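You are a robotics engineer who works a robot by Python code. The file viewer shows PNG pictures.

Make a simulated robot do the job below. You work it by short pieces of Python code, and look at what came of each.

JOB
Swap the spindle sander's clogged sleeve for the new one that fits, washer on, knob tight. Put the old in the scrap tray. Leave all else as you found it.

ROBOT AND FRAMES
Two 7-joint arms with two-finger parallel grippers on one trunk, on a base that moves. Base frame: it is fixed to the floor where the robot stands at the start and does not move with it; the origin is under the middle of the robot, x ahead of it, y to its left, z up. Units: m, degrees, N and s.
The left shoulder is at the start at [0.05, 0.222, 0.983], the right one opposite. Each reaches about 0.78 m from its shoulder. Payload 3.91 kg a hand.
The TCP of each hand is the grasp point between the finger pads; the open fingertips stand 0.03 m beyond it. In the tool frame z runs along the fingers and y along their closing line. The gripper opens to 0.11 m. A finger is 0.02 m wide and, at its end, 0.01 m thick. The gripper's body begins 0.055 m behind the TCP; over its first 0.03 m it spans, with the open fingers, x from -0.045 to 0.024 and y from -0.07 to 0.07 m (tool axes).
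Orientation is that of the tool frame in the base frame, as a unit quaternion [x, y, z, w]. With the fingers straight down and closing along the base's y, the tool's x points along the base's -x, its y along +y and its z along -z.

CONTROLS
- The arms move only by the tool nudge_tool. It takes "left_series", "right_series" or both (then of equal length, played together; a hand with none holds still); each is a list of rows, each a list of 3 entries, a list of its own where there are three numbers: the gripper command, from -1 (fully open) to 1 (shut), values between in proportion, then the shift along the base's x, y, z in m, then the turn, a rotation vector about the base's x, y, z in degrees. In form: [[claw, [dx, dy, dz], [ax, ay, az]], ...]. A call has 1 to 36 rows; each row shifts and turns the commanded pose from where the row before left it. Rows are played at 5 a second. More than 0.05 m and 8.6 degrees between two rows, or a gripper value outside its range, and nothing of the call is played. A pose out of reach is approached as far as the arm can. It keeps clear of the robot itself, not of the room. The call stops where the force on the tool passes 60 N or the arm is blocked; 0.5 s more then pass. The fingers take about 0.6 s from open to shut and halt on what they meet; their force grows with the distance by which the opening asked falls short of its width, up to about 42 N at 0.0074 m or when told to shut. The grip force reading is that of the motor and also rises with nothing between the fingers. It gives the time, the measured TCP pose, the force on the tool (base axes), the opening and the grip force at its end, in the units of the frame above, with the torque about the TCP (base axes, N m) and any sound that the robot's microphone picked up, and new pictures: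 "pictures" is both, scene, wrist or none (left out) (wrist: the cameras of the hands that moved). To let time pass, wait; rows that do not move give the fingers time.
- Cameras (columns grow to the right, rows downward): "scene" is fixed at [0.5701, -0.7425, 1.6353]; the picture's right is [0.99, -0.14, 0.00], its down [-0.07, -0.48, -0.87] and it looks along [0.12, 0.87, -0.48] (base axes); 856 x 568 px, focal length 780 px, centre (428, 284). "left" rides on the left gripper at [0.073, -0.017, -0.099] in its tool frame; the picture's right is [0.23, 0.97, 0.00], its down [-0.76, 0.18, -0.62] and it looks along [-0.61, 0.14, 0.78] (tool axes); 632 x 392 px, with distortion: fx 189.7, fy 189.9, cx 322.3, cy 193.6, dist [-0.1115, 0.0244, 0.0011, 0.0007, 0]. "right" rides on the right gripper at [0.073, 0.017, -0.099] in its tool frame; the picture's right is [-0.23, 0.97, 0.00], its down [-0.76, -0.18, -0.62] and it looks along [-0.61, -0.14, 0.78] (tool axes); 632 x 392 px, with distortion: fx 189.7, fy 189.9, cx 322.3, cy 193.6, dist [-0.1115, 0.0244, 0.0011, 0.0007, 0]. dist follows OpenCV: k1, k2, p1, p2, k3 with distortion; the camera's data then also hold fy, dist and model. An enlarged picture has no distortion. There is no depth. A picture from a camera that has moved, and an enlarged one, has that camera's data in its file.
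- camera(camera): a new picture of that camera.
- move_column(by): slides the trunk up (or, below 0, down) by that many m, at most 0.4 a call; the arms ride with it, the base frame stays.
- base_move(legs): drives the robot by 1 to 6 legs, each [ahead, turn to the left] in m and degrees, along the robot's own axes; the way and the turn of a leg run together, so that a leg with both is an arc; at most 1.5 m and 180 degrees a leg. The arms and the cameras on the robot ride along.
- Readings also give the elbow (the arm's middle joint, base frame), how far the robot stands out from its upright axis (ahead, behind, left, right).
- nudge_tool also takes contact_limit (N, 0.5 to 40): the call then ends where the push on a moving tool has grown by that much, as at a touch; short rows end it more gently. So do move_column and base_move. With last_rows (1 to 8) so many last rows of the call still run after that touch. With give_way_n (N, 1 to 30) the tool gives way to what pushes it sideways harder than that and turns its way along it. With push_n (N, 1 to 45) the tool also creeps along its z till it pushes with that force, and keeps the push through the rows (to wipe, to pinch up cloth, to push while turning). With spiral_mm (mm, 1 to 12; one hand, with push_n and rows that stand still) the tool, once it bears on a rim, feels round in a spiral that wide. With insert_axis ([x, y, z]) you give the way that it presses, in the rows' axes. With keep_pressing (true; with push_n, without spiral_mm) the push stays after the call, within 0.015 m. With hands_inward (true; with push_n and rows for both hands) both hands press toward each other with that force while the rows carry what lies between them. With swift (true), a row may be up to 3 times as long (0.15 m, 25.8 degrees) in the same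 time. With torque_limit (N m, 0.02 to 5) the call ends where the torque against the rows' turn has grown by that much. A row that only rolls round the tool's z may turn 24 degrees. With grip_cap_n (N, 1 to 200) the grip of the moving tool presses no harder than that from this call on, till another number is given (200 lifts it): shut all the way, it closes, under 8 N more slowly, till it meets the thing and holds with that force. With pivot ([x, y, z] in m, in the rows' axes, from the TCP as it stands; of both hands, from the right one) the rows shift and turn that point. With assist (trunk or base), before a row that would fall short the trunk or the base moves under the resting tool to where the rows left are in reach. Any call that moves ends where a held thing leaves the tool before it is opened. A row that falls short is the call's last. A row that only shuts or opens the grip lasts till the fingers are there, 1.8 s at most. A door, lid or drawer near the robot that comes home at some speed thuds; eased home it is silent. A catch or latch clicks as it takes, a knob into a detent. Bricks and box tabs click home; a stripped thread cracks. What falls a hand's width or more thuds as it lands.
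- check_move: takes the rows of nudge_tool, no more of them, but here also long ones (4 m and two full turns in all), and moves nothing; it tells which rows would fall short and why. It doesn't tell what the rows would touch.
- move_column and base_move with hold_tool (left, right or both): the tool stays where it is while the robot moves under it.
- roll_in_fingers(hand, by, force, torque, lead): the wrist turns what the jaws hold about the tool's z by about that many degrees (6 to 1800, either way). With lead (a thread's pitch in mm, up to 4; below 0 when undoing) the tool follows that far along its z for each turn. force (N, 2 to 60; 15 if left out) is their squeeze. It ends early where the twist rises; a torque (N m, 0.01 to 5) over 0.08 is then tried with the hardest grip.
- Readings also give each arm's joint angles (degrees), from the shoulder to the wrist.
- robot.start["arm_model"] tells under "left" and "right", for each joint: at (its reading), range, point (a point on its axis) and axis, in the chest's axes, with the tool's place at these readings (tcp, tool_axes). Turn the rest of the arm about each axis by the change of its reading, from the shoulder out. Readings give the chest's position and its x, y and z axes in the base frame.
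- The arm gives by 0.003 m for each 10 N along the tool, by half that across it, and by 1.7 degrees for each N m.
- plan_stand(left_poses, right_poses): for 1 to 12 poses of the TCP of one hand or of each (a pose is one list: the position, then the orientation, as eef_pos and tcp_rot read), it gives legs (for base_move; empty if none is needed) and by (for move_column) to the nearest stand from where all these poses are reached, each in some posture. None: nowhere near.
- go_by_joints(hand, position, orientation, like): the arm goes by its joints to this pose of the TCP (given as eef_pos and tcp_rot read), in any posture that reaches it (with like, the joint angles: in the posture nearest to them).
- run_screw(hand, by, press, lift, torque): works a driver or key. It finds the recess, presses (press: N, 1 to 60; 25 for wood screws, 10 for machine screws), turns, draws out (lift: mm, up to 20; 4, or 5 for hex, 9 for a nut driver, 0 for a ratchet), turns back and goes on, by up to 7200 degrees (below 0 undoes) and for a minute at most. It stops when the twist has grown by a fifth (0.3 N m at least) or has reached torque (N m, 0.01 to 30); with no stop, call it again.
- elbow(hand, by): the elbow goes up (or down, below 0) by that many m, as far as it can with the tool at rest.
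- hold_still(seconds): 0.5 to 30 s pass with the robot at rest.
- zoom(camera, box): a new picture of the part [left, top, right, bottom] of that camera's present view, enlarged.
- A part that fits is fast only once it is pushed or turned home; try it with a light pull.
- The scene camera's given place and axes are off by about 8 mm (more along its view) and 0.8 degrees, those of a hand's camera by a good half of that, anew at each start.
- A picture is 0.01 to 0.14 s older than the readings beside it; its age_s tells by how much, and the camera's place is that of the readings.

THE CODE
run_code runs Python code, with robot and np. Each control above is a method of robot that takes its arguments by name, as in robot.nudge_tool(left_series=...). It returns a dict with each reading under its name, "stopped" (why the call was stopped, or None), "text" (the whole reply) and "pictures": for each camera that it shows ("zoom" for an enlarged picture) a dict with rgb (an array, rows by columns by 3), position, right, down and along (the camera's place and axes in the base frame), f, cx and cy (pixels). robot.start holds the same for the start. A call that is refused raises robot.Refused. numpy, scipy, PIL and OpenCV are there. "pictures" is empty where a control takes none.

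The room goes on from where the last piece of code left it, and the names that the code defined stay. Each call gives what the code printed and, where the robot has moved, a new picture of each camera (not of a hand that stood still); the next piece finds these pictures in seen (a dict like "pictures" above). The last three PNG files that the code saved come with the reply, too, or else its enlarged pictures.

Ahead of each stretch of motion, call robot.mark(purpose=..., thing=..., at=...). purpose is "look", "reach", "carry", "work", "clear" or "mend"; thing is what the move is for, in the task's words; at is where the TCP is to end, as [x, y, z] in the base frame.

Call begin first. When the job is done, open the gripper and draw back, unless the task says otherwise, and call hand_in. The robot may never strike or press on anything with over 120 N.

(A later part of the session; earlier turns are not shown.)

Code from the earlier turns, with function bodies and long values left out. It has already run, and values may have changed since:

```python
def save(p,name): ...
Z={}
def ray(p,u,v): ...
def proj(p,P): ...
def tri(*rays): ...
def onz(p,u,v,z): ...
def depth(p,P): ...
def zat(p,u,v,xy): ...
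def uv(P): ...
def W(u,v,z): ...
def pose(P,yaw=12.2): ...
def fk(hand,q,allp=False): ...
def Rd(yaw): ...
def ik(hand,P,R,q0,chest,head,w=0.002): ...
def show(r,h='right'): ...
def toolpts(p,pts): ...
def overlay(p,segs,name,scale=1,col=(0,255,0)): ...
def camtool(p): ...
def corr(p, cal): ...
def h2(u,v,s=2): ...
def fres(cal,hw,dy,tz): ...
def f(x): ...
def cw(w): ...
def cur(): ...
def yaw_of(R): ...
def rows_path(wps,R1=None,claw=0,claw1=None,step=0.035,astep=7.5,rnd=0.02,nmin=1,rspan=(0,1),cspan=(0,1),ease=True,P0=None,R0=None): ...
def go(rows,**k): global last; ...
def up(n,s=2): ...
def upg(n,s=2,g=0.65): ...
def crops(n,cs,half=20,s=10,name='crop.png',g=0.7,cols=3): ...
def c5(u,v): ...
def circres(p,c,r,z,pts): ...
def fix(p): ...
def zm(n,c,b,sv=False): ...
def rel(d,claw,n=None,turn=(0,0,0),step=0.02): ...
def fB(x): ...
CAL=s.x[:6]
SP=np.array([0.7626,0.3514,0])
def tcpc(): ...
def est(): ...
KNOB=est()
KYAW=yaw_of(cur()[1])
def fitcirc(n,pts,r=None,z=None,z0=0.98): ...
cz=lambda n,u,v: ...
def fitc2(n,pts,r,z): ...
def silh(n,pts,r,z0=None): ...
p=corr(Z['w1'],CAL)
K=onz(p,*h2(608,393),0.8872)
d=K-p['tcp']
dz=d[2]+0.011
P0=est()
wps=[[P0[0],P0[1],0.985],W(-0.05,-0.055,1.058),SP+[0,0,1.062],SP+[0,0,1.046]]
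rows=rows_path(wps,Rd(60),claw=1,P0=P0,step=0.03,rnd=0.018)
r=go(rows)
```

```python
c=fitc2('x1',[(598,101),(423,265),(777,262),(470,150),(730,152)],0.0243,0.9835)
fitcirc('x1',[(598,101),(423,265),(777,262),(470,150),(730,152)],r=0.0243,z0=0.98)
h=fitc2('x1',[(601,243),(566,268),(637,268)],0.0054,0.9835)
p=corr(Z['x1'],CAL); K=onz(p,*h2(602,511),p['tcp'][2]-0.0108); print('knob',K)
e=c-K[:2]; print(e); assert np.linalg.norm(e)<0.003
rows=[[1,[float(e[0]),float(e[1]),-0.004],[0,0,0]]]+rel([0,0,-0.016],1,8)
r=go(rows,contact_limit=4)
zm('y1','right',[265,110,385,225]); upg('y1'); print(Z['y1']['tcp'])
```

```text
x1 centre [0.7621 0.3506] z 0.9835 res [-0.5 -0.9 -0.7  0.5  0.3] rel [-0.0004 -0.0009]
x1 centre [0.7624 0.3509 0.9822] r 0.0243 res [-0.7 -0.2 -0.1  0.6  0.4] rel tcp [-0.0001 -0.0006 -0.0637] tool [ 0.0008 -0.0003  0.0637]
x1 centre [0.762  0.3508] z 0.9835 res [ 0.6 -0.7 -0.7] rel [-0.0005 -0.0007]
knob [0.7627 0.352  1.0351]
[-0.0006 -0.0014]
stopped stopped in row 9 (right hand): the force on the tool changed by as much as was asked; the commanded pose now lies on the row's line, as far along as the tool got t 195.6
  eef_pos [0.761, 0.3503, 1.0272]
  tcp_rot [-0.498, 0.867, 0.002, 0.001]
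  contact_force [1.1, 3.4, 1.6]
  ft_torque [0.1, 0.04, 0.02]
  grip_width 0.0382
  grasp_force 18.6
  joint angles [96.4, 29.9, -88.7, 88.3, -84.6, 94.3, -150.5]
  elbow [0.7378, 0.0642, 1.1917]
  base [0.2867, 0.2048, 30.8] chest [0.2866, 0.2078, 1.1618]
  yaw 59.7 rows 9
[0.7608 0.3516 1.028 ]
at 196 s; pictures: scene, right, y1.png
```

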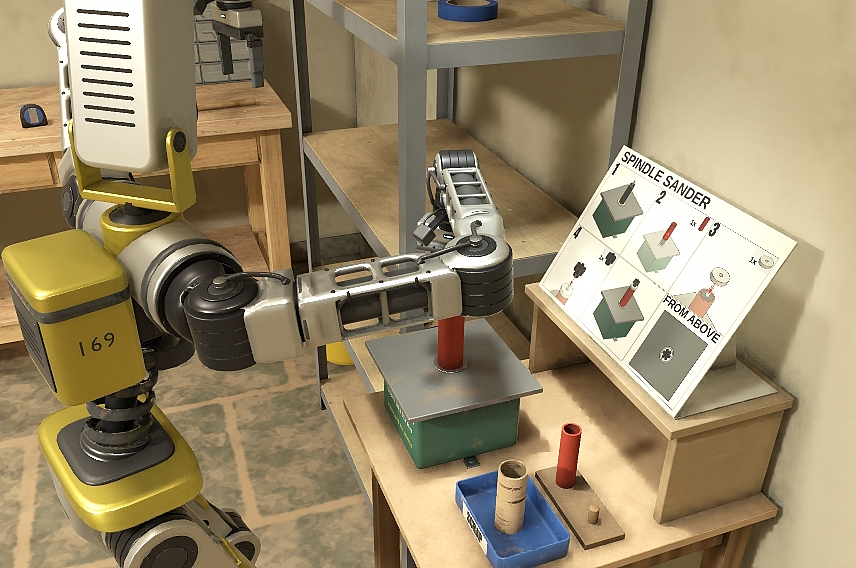

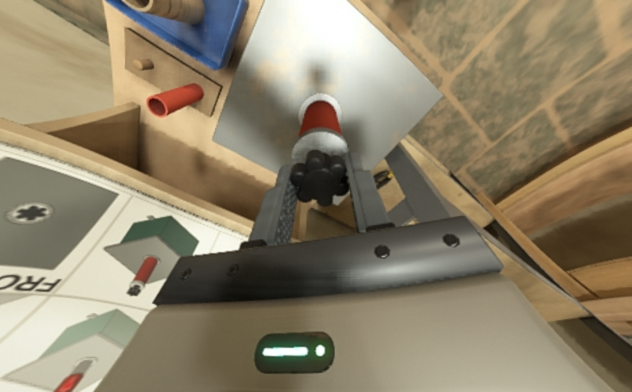

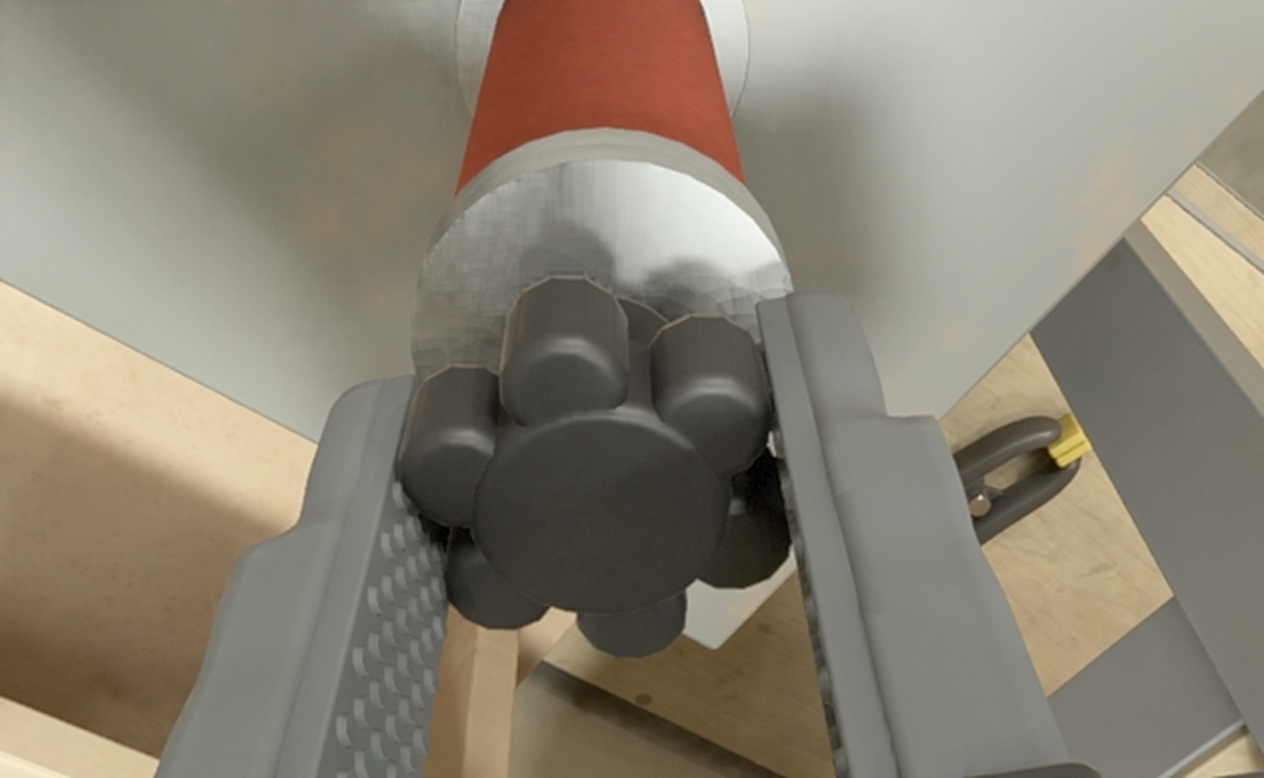

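```python
robot.mark(purpose='work',thing='knob',at=[0.7625,0.3515,1.0225])
rows=[[1,[0.0003,0.0006,0],[0,0,-6]]]+[[1,[0,0,0],[0,0,-a]] for a in (12,18,22,22,22,22,22,20,14)]
r=go(rows,push_n=5,torque_limit=0.3); print(r['text'])
zm('y2','right',[265,110,385,225]); upg('y2'); print(Z['y2']['tcp'])
```

```text
stopped None t 198.2
  eef_pos [0.7615, 0.3519, 1.0269]
  tcp_rot [0.866, 0.5, 0.0, 0.001]
  contact_force [0.8, 3.7, 4.7]
  ft_torque [-0.16, 0.08, 0.05]
  grip_width 0.0382
  grasp_force 18.5
  joint angles [98.1, 29.7, -91.3, 88.1, -83.2, 93.1, 29.2]
  elbow [0.7351, 0.0645, 1.2009]
  base [0.2868, 0.2048, 30.8] chest [0.2864, 0.2078, 1.1619]
  yaw -120.0 rows 10
time_s: 198.2
left_eef_pos: [0.4243, 0.742, 1.2933]
left_tcp_rot: [-0.263, 0.965, 0.0, 0.0]
left_contact_force: [-0.1, 0.6, 0.5]
left_ft_torque: [-0.01, 0.0, 0.0]
left_grip_width: 0.11
left_grasp_force: 0.1
left_joint angles: [-16.6, 135.6, 34.8, 71.6, 130.2, -110.8, 10.2]
left_elbow: [0.1826, 0.6333, 1.3711]
right_eef_pos: [0.7615, 0.3519, 1.0269]
right_tcp_rot: [0.866, 0.5, 0.0, 0.001]
right_contact_force: [0.8, 3.7, 4.7]
right_ft_torque: [-0.16, 0.08, 0.05]
right_grip_width: 0.0382
right_grasp_force: 18.5
right_joint angles: [98.1, 29.7, -91.3, 88.1, -83.2, 93.1, 29.2]
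right_elbow: [0.7351, 0.0645, 1.2009]
right joints allow a turn about the tool's z of: [140.0, -200.0]
trunk travel left (down, up): [-0.404, 0.078]
robot x, y, heading: [0.2868, 0.2048, 30.8]
stands out: [0.58, 0.293, 0.494, 0.414]
chest position: [0.2864, 0.2078, 1.1619]
chest axes: [[0.861, 0.5087, -0.0001], [-0.5087, 0.861, -0.0004], [-0.0001, 0.0003, 1.0]]
[0.7621 0.3508 1.0266]
at 198 s; pictures: scene, right, y2.png
```

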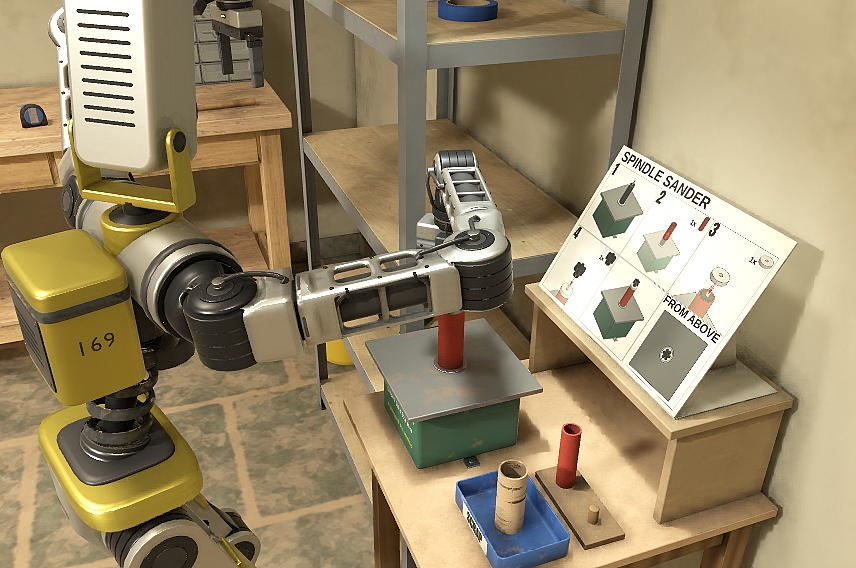

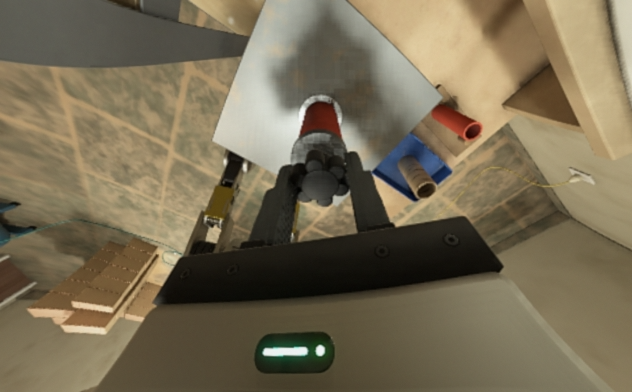

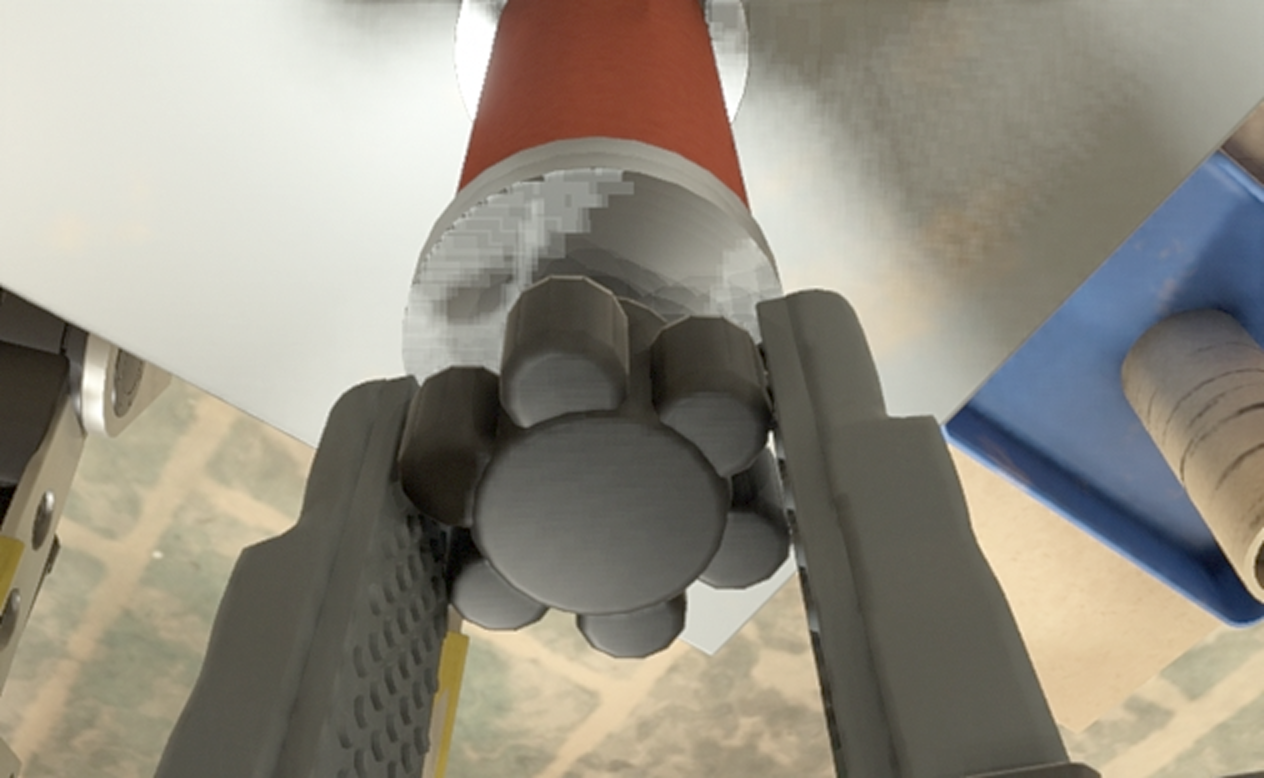

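```python
r=robot.roll_in_fingers(hand='right',by=1800,force=18,lead=1.5,torque=0.9); last=r; print(r['text']); print(r['stopped'],yaw_of(cur()[1]))
zm('z1','right',[265,110,385,225]); upg('z1'); print(Z['z1']['tcp'])
```

```text
time_s: 256.7
left_eef_pos: [0.4244, 0.7417, 1.2935]
left_tcp_rot: [-0.263, 0.965, 0.0, 0.0]
left_contact_force: [0.6, -0.2, -0.3]
left_mean force: [0.05, -0.01, 0.24]
left_ft_torque: [0.03, 0.01, 0.0]
left_grip_width: 0.11
left_grasp_force: 0.0
left_joint angles: [-16.6, 135.6, 34.8, 71.6, 130.2, -110.8, 10.2]
left_elbow: [0.1826, 0.6333, 1.3711]
right_eef_pos: [0.7614, 0.3517, 1.024]
right_tcp_rot: [0.865, -0.502, -0.007, 0.002]
right_contact_force: [-0.6, 0.3, 0.1]
right_mean force: [0.03, -0.26, -0.01]
right_ft_torque: [0.03, 0.0, 0.0]
right_grip_width: 0.058
right_grasp_force: 0.0
right_joint angles: [87.1, 28.9, -76.1, 87.7, -92.4, 102.1, 149.1]
right_elbow: [0.7417, 0.0681, 1.1539]
trunk travel left (down, up): [-0.404, 0.078]
robot x, y, heading: [0.2867, 0.2048, 30.8]
stands out: [0.541, 0.293, 0.493, 0.417]
chest position: [0.2866, 0.2075, 1.1618]
chest axes: [[0.861, 0.5086, 0.0], [-0.5086, 0.861, 0.0], [0.0, 0.0, 1.0]]
fingers rolled: 1020.0
strokes: 7
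None 119.73976567848172
[0.7635 0.3496 1.023 ]
at 257 s; pictures: scene, right, z1.png
```

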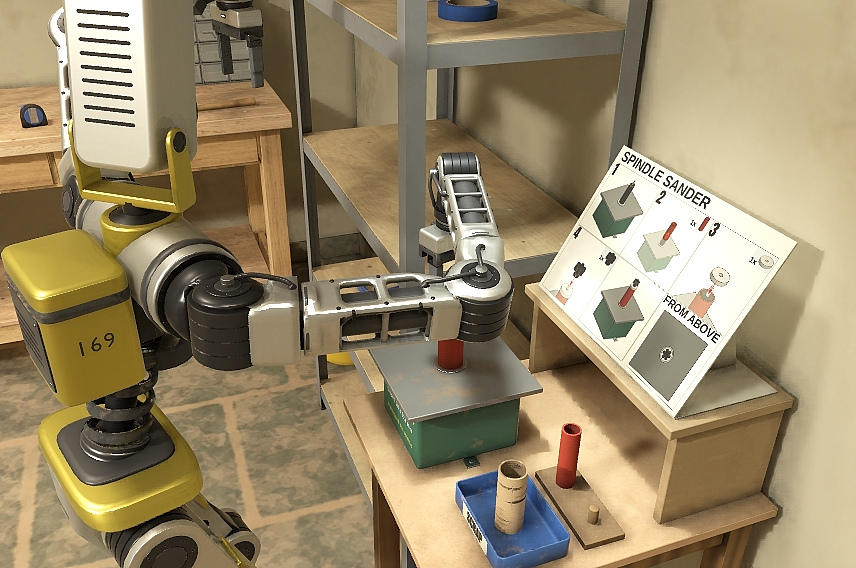

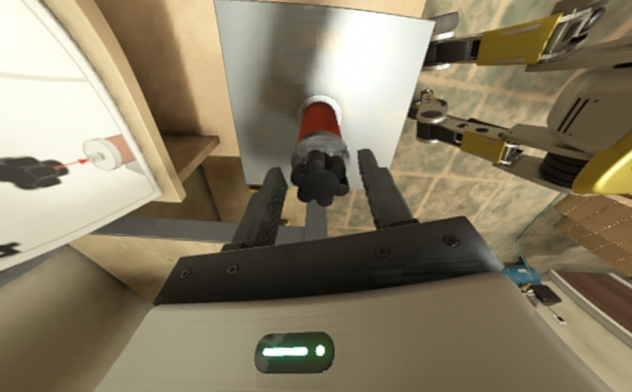

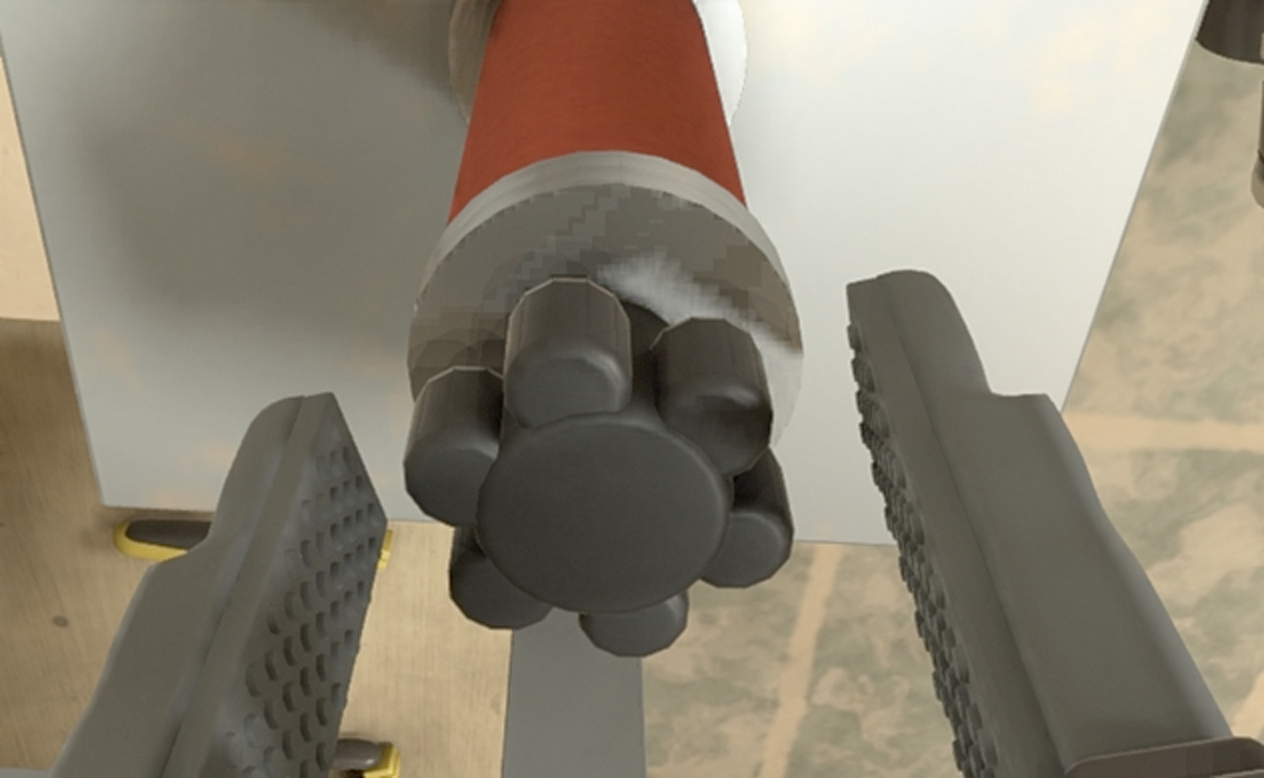

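```python
r=robot.roll_in_fingers(hand='right',by=720,force=18,lead=1.5,torque=0.9); last=r; print(r['text']); print(r['stopped'],yaw_of(cur()[1]))
zm('z2','right',[265,110,385,225]); upg('z2'); print(Z['z2']['tcp'])
```

```text
time_s: 290.4
left_eef_pos: [0.4244, 0.7417, 1.2936]
left_tcp_rot: [-0.263, 0.965, 0.0, 0.0]
left_contact_force: [-0.7, 1.2, 0.7]
left_mean force: [0.04, -0.08, -0.32]
left_ft_torque: [0.0, 0.01, -0.03]
left_grip_width: 0.11
left_grasp_force: 0.0
left_joint angles: [-16.6, 135.6, 34.8, 71.6, 130.2, -110.8, 10.2]
left_elbow: [0.1826, 0.6333, 1.3711]
right_eef_pos: [0.7607, 0.3514, 1.0229]
right_tcp_rot: [0.975, -0.224, -0.009, -0.004]
right_contact_force: [-0.9, 0.5, 0.3]
right_mean force: [0.2, 0.1, -0.07]
right_ft_torque: [0.01, -0.03, 0.01]
right_grip_width: 0.0589
right_grasp_force: 0.0
right_joint angles: [85.4, 28.7, -74.1, 88.1, -93.6, 102.9, 114.8]
right_elbow: [0.7405, 0.0706, 1.1456]
trunk travel left (down, up): [-0.404, 0.078]
robot x, y, heading: [0.2867, 0.2048, 30.8]
stands out: [0.544, 0.293, 0.493, 0.417]
chest position: [0.2865, 0.2075, 1.1618]
chest axes: [[0.861, 0.5087, 0.0], [-0.5087, 0.861, 0.0], [0.0, 0.0, 1.0]]
fingers rolled: 325.0
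strokes: 4
stopped: the twist at the wrist rose to the torque asked for
the twist at the wrist rose to the torque asked for 154.12446347175998
[0.7611 0.3509 1.0215]
at 290 s; pictures: scene, right, z2.png
```

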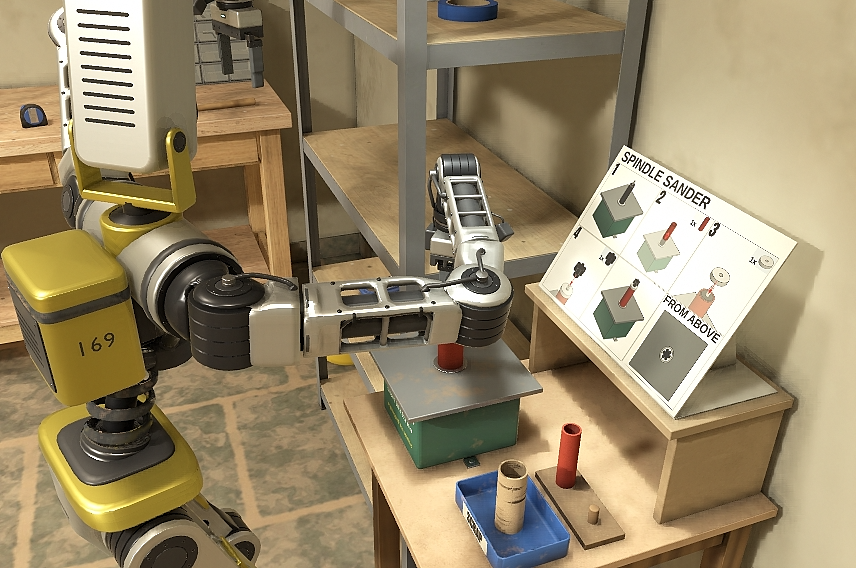

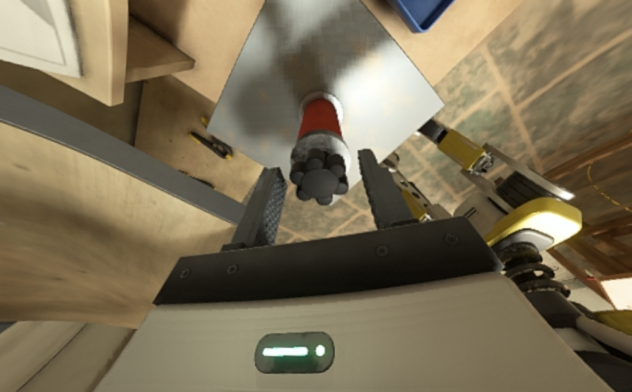

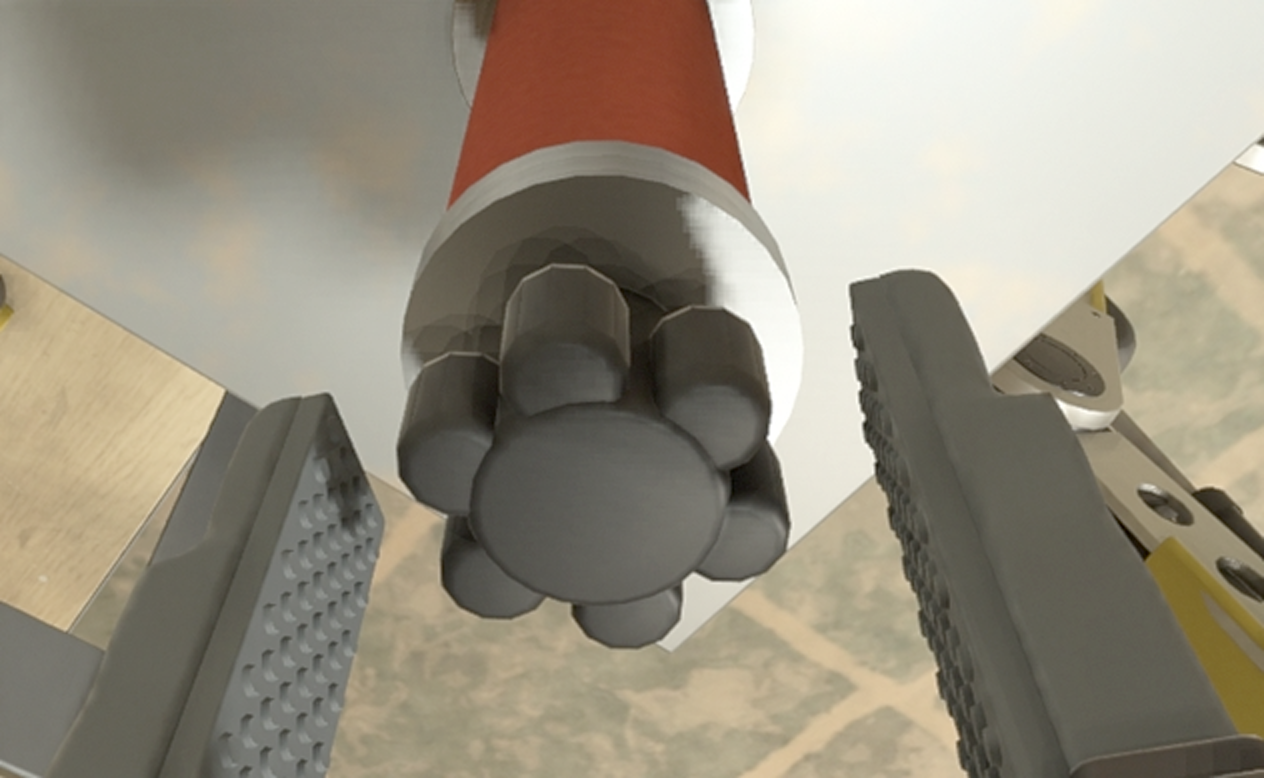

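```python
P0=est()
END=np.array([0.585,0.26,1.10])
wps=[[P0[0],P0[1],1.085],END]
rows=rows_path(wps,None,claw=cw(0.059),claw1=-1,P0=P0,step=0.035,rnd=0.025,cspan=(0.15,0.6))
print(robot.check_move(right_series=rows)['text'])
robot.mark(purpose='clear',thing='knob',at=list(END))
r=go(rows)
zm('fin1','scene',[400,270,510,385],True); zm('fin2','scene',[340,260,680,568],True)
```

```text
every row is in reach
stopped None t 292.8
  eef_pos [0.5834, 0.2608, 1.1019]
  tcp_rot [0.975, -0.222, -0.007, -0.006]
  contact_force [0.6, -0.7, 0.4]
  ft_torque [-0.01, 0.04, 0.0]
  grip_width 0.1098
  grasp_force 0.1
  joint angles [107.2, 38.4, -78.0, 128.5, -65.1, 97.7, 149.7]
  elbow [0.7288, 0.0156, 1.2414]
  base [0.2867, 0.2048, 30.8] chest [0.285, 0.2063, 1.1639]
  yaw 154.3 rows 10
at 293 s; pictures: scene, right, fin1.png, fin2.png
```

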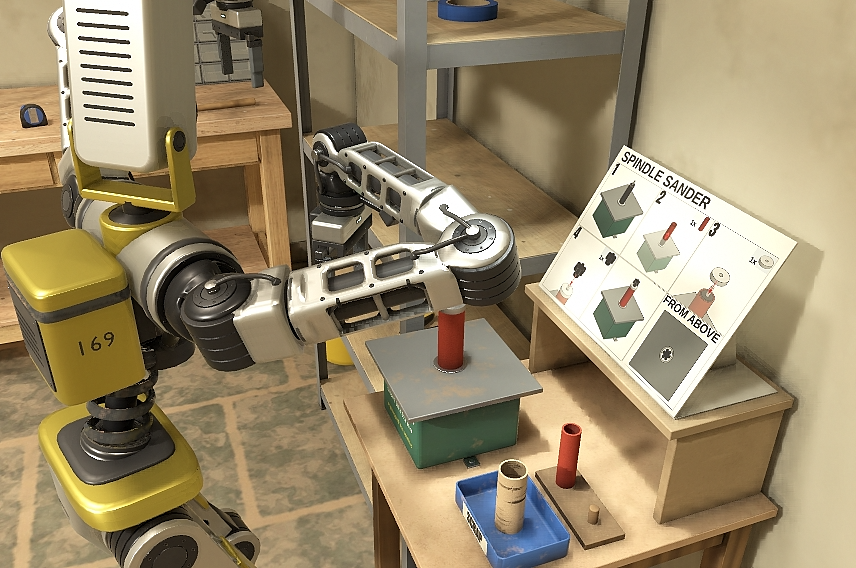

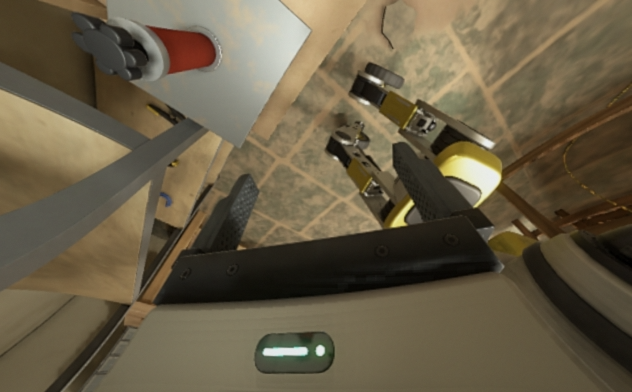

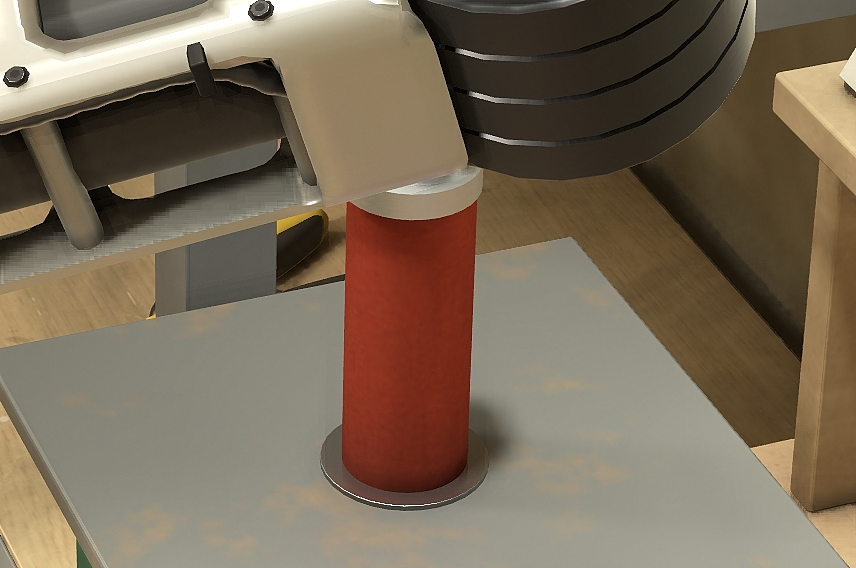

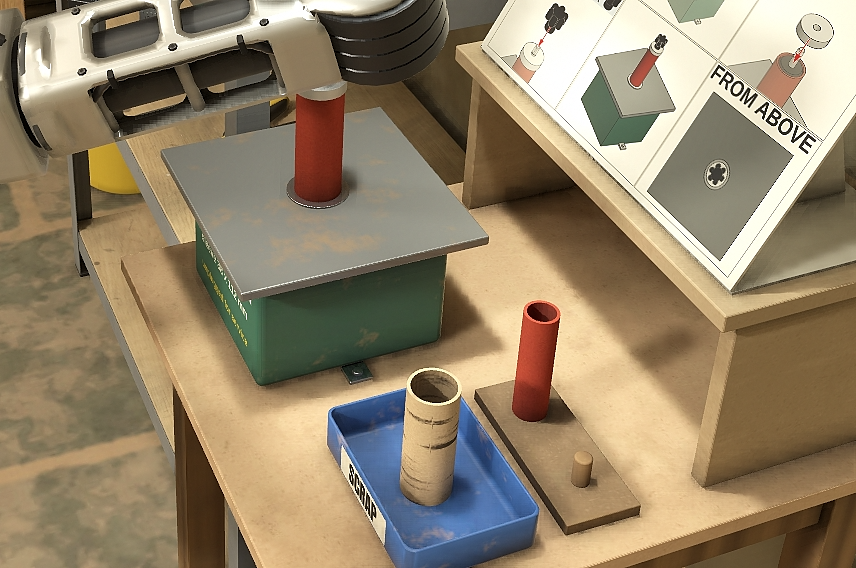

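```python
zm('fin3','right',[60,0,240,110]); upg('fin3')
p=corr(Z['z2'],CAL)
Cw=fitcirc('z2',[(603,175),(401,345),(803,345),(455,225),(752,232),(778,435)],r=0.0243,z0=0.98)
K=zat(p,*h2(599,503),[0.7622,0.3514]); print('knob top',K,'over washer',K[2]-Cw[2])
C0_=fitcirc('c1',[(603,180),(401,360),(803,355),(455,232),(750,240),(778,446)],r=0.0243,z0=0.98)
print('at start',zat(corr(Z['c1'],CAL),*h2(603,510),C0_[:2])[2]-C0_[2],' now',zat(p,*h2(599,503),Cw[:2])[2]-Cw[2])
```

```text
z2 centre [0.7615 0.3507 0.9832] r 0.0243 res [-1.  -0.4  0.2  1.   0.4 -0.2] rel tcp [ 0.0003 -0.0002 -0.0383] tool [0.0012 0.0002 0.0383]
knob top [0.7616 0.3507 1.0109] over washer 0.027717836416289
c1 centre [0.7619 0.3518 0.9855] r 0.0243 res [-0.2 -0.7  0.1  1.  -0.6  0.3] rel tcp [-0.0006  0.0003 -0.0374] tool [0.0005 0.     0.0374]
at start 0.027925251393687178  now 0.027536226776320727
at 293 s; pictures: fin3.png
```

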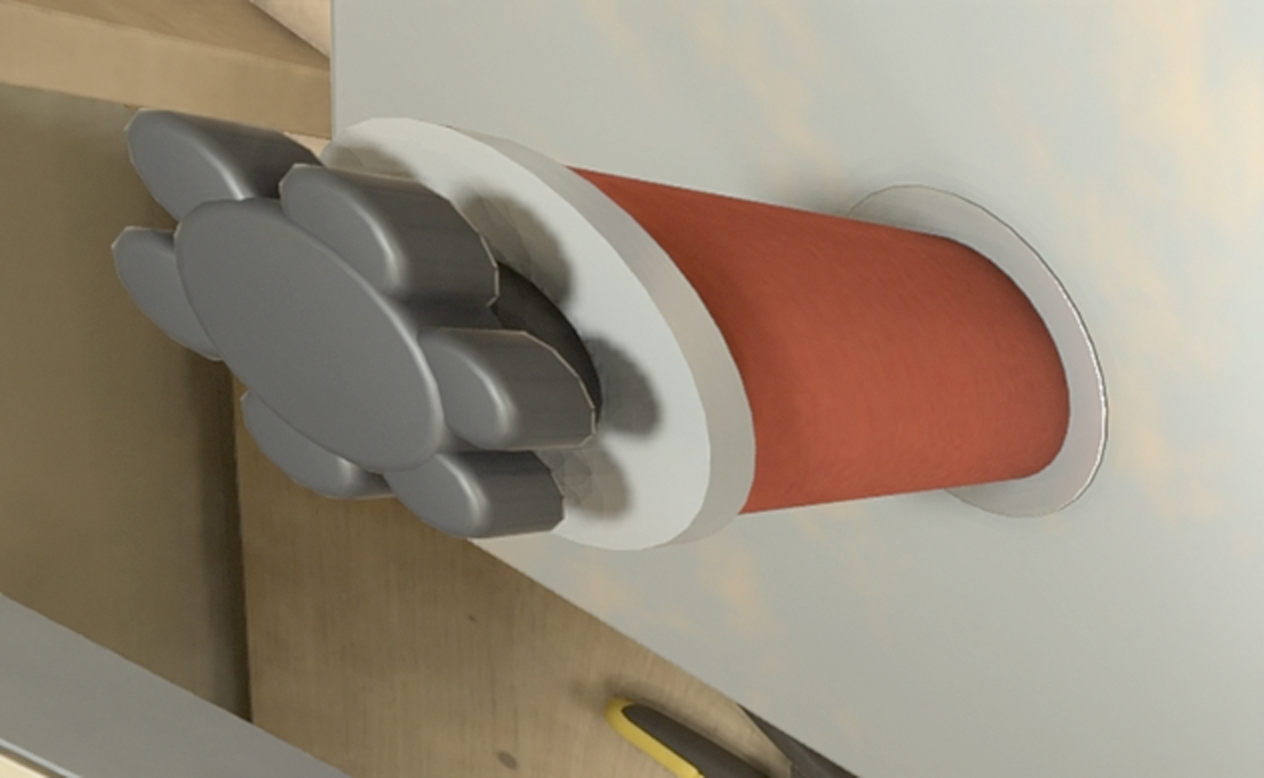

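Request:
hand_in()

```text
Handed in.
```

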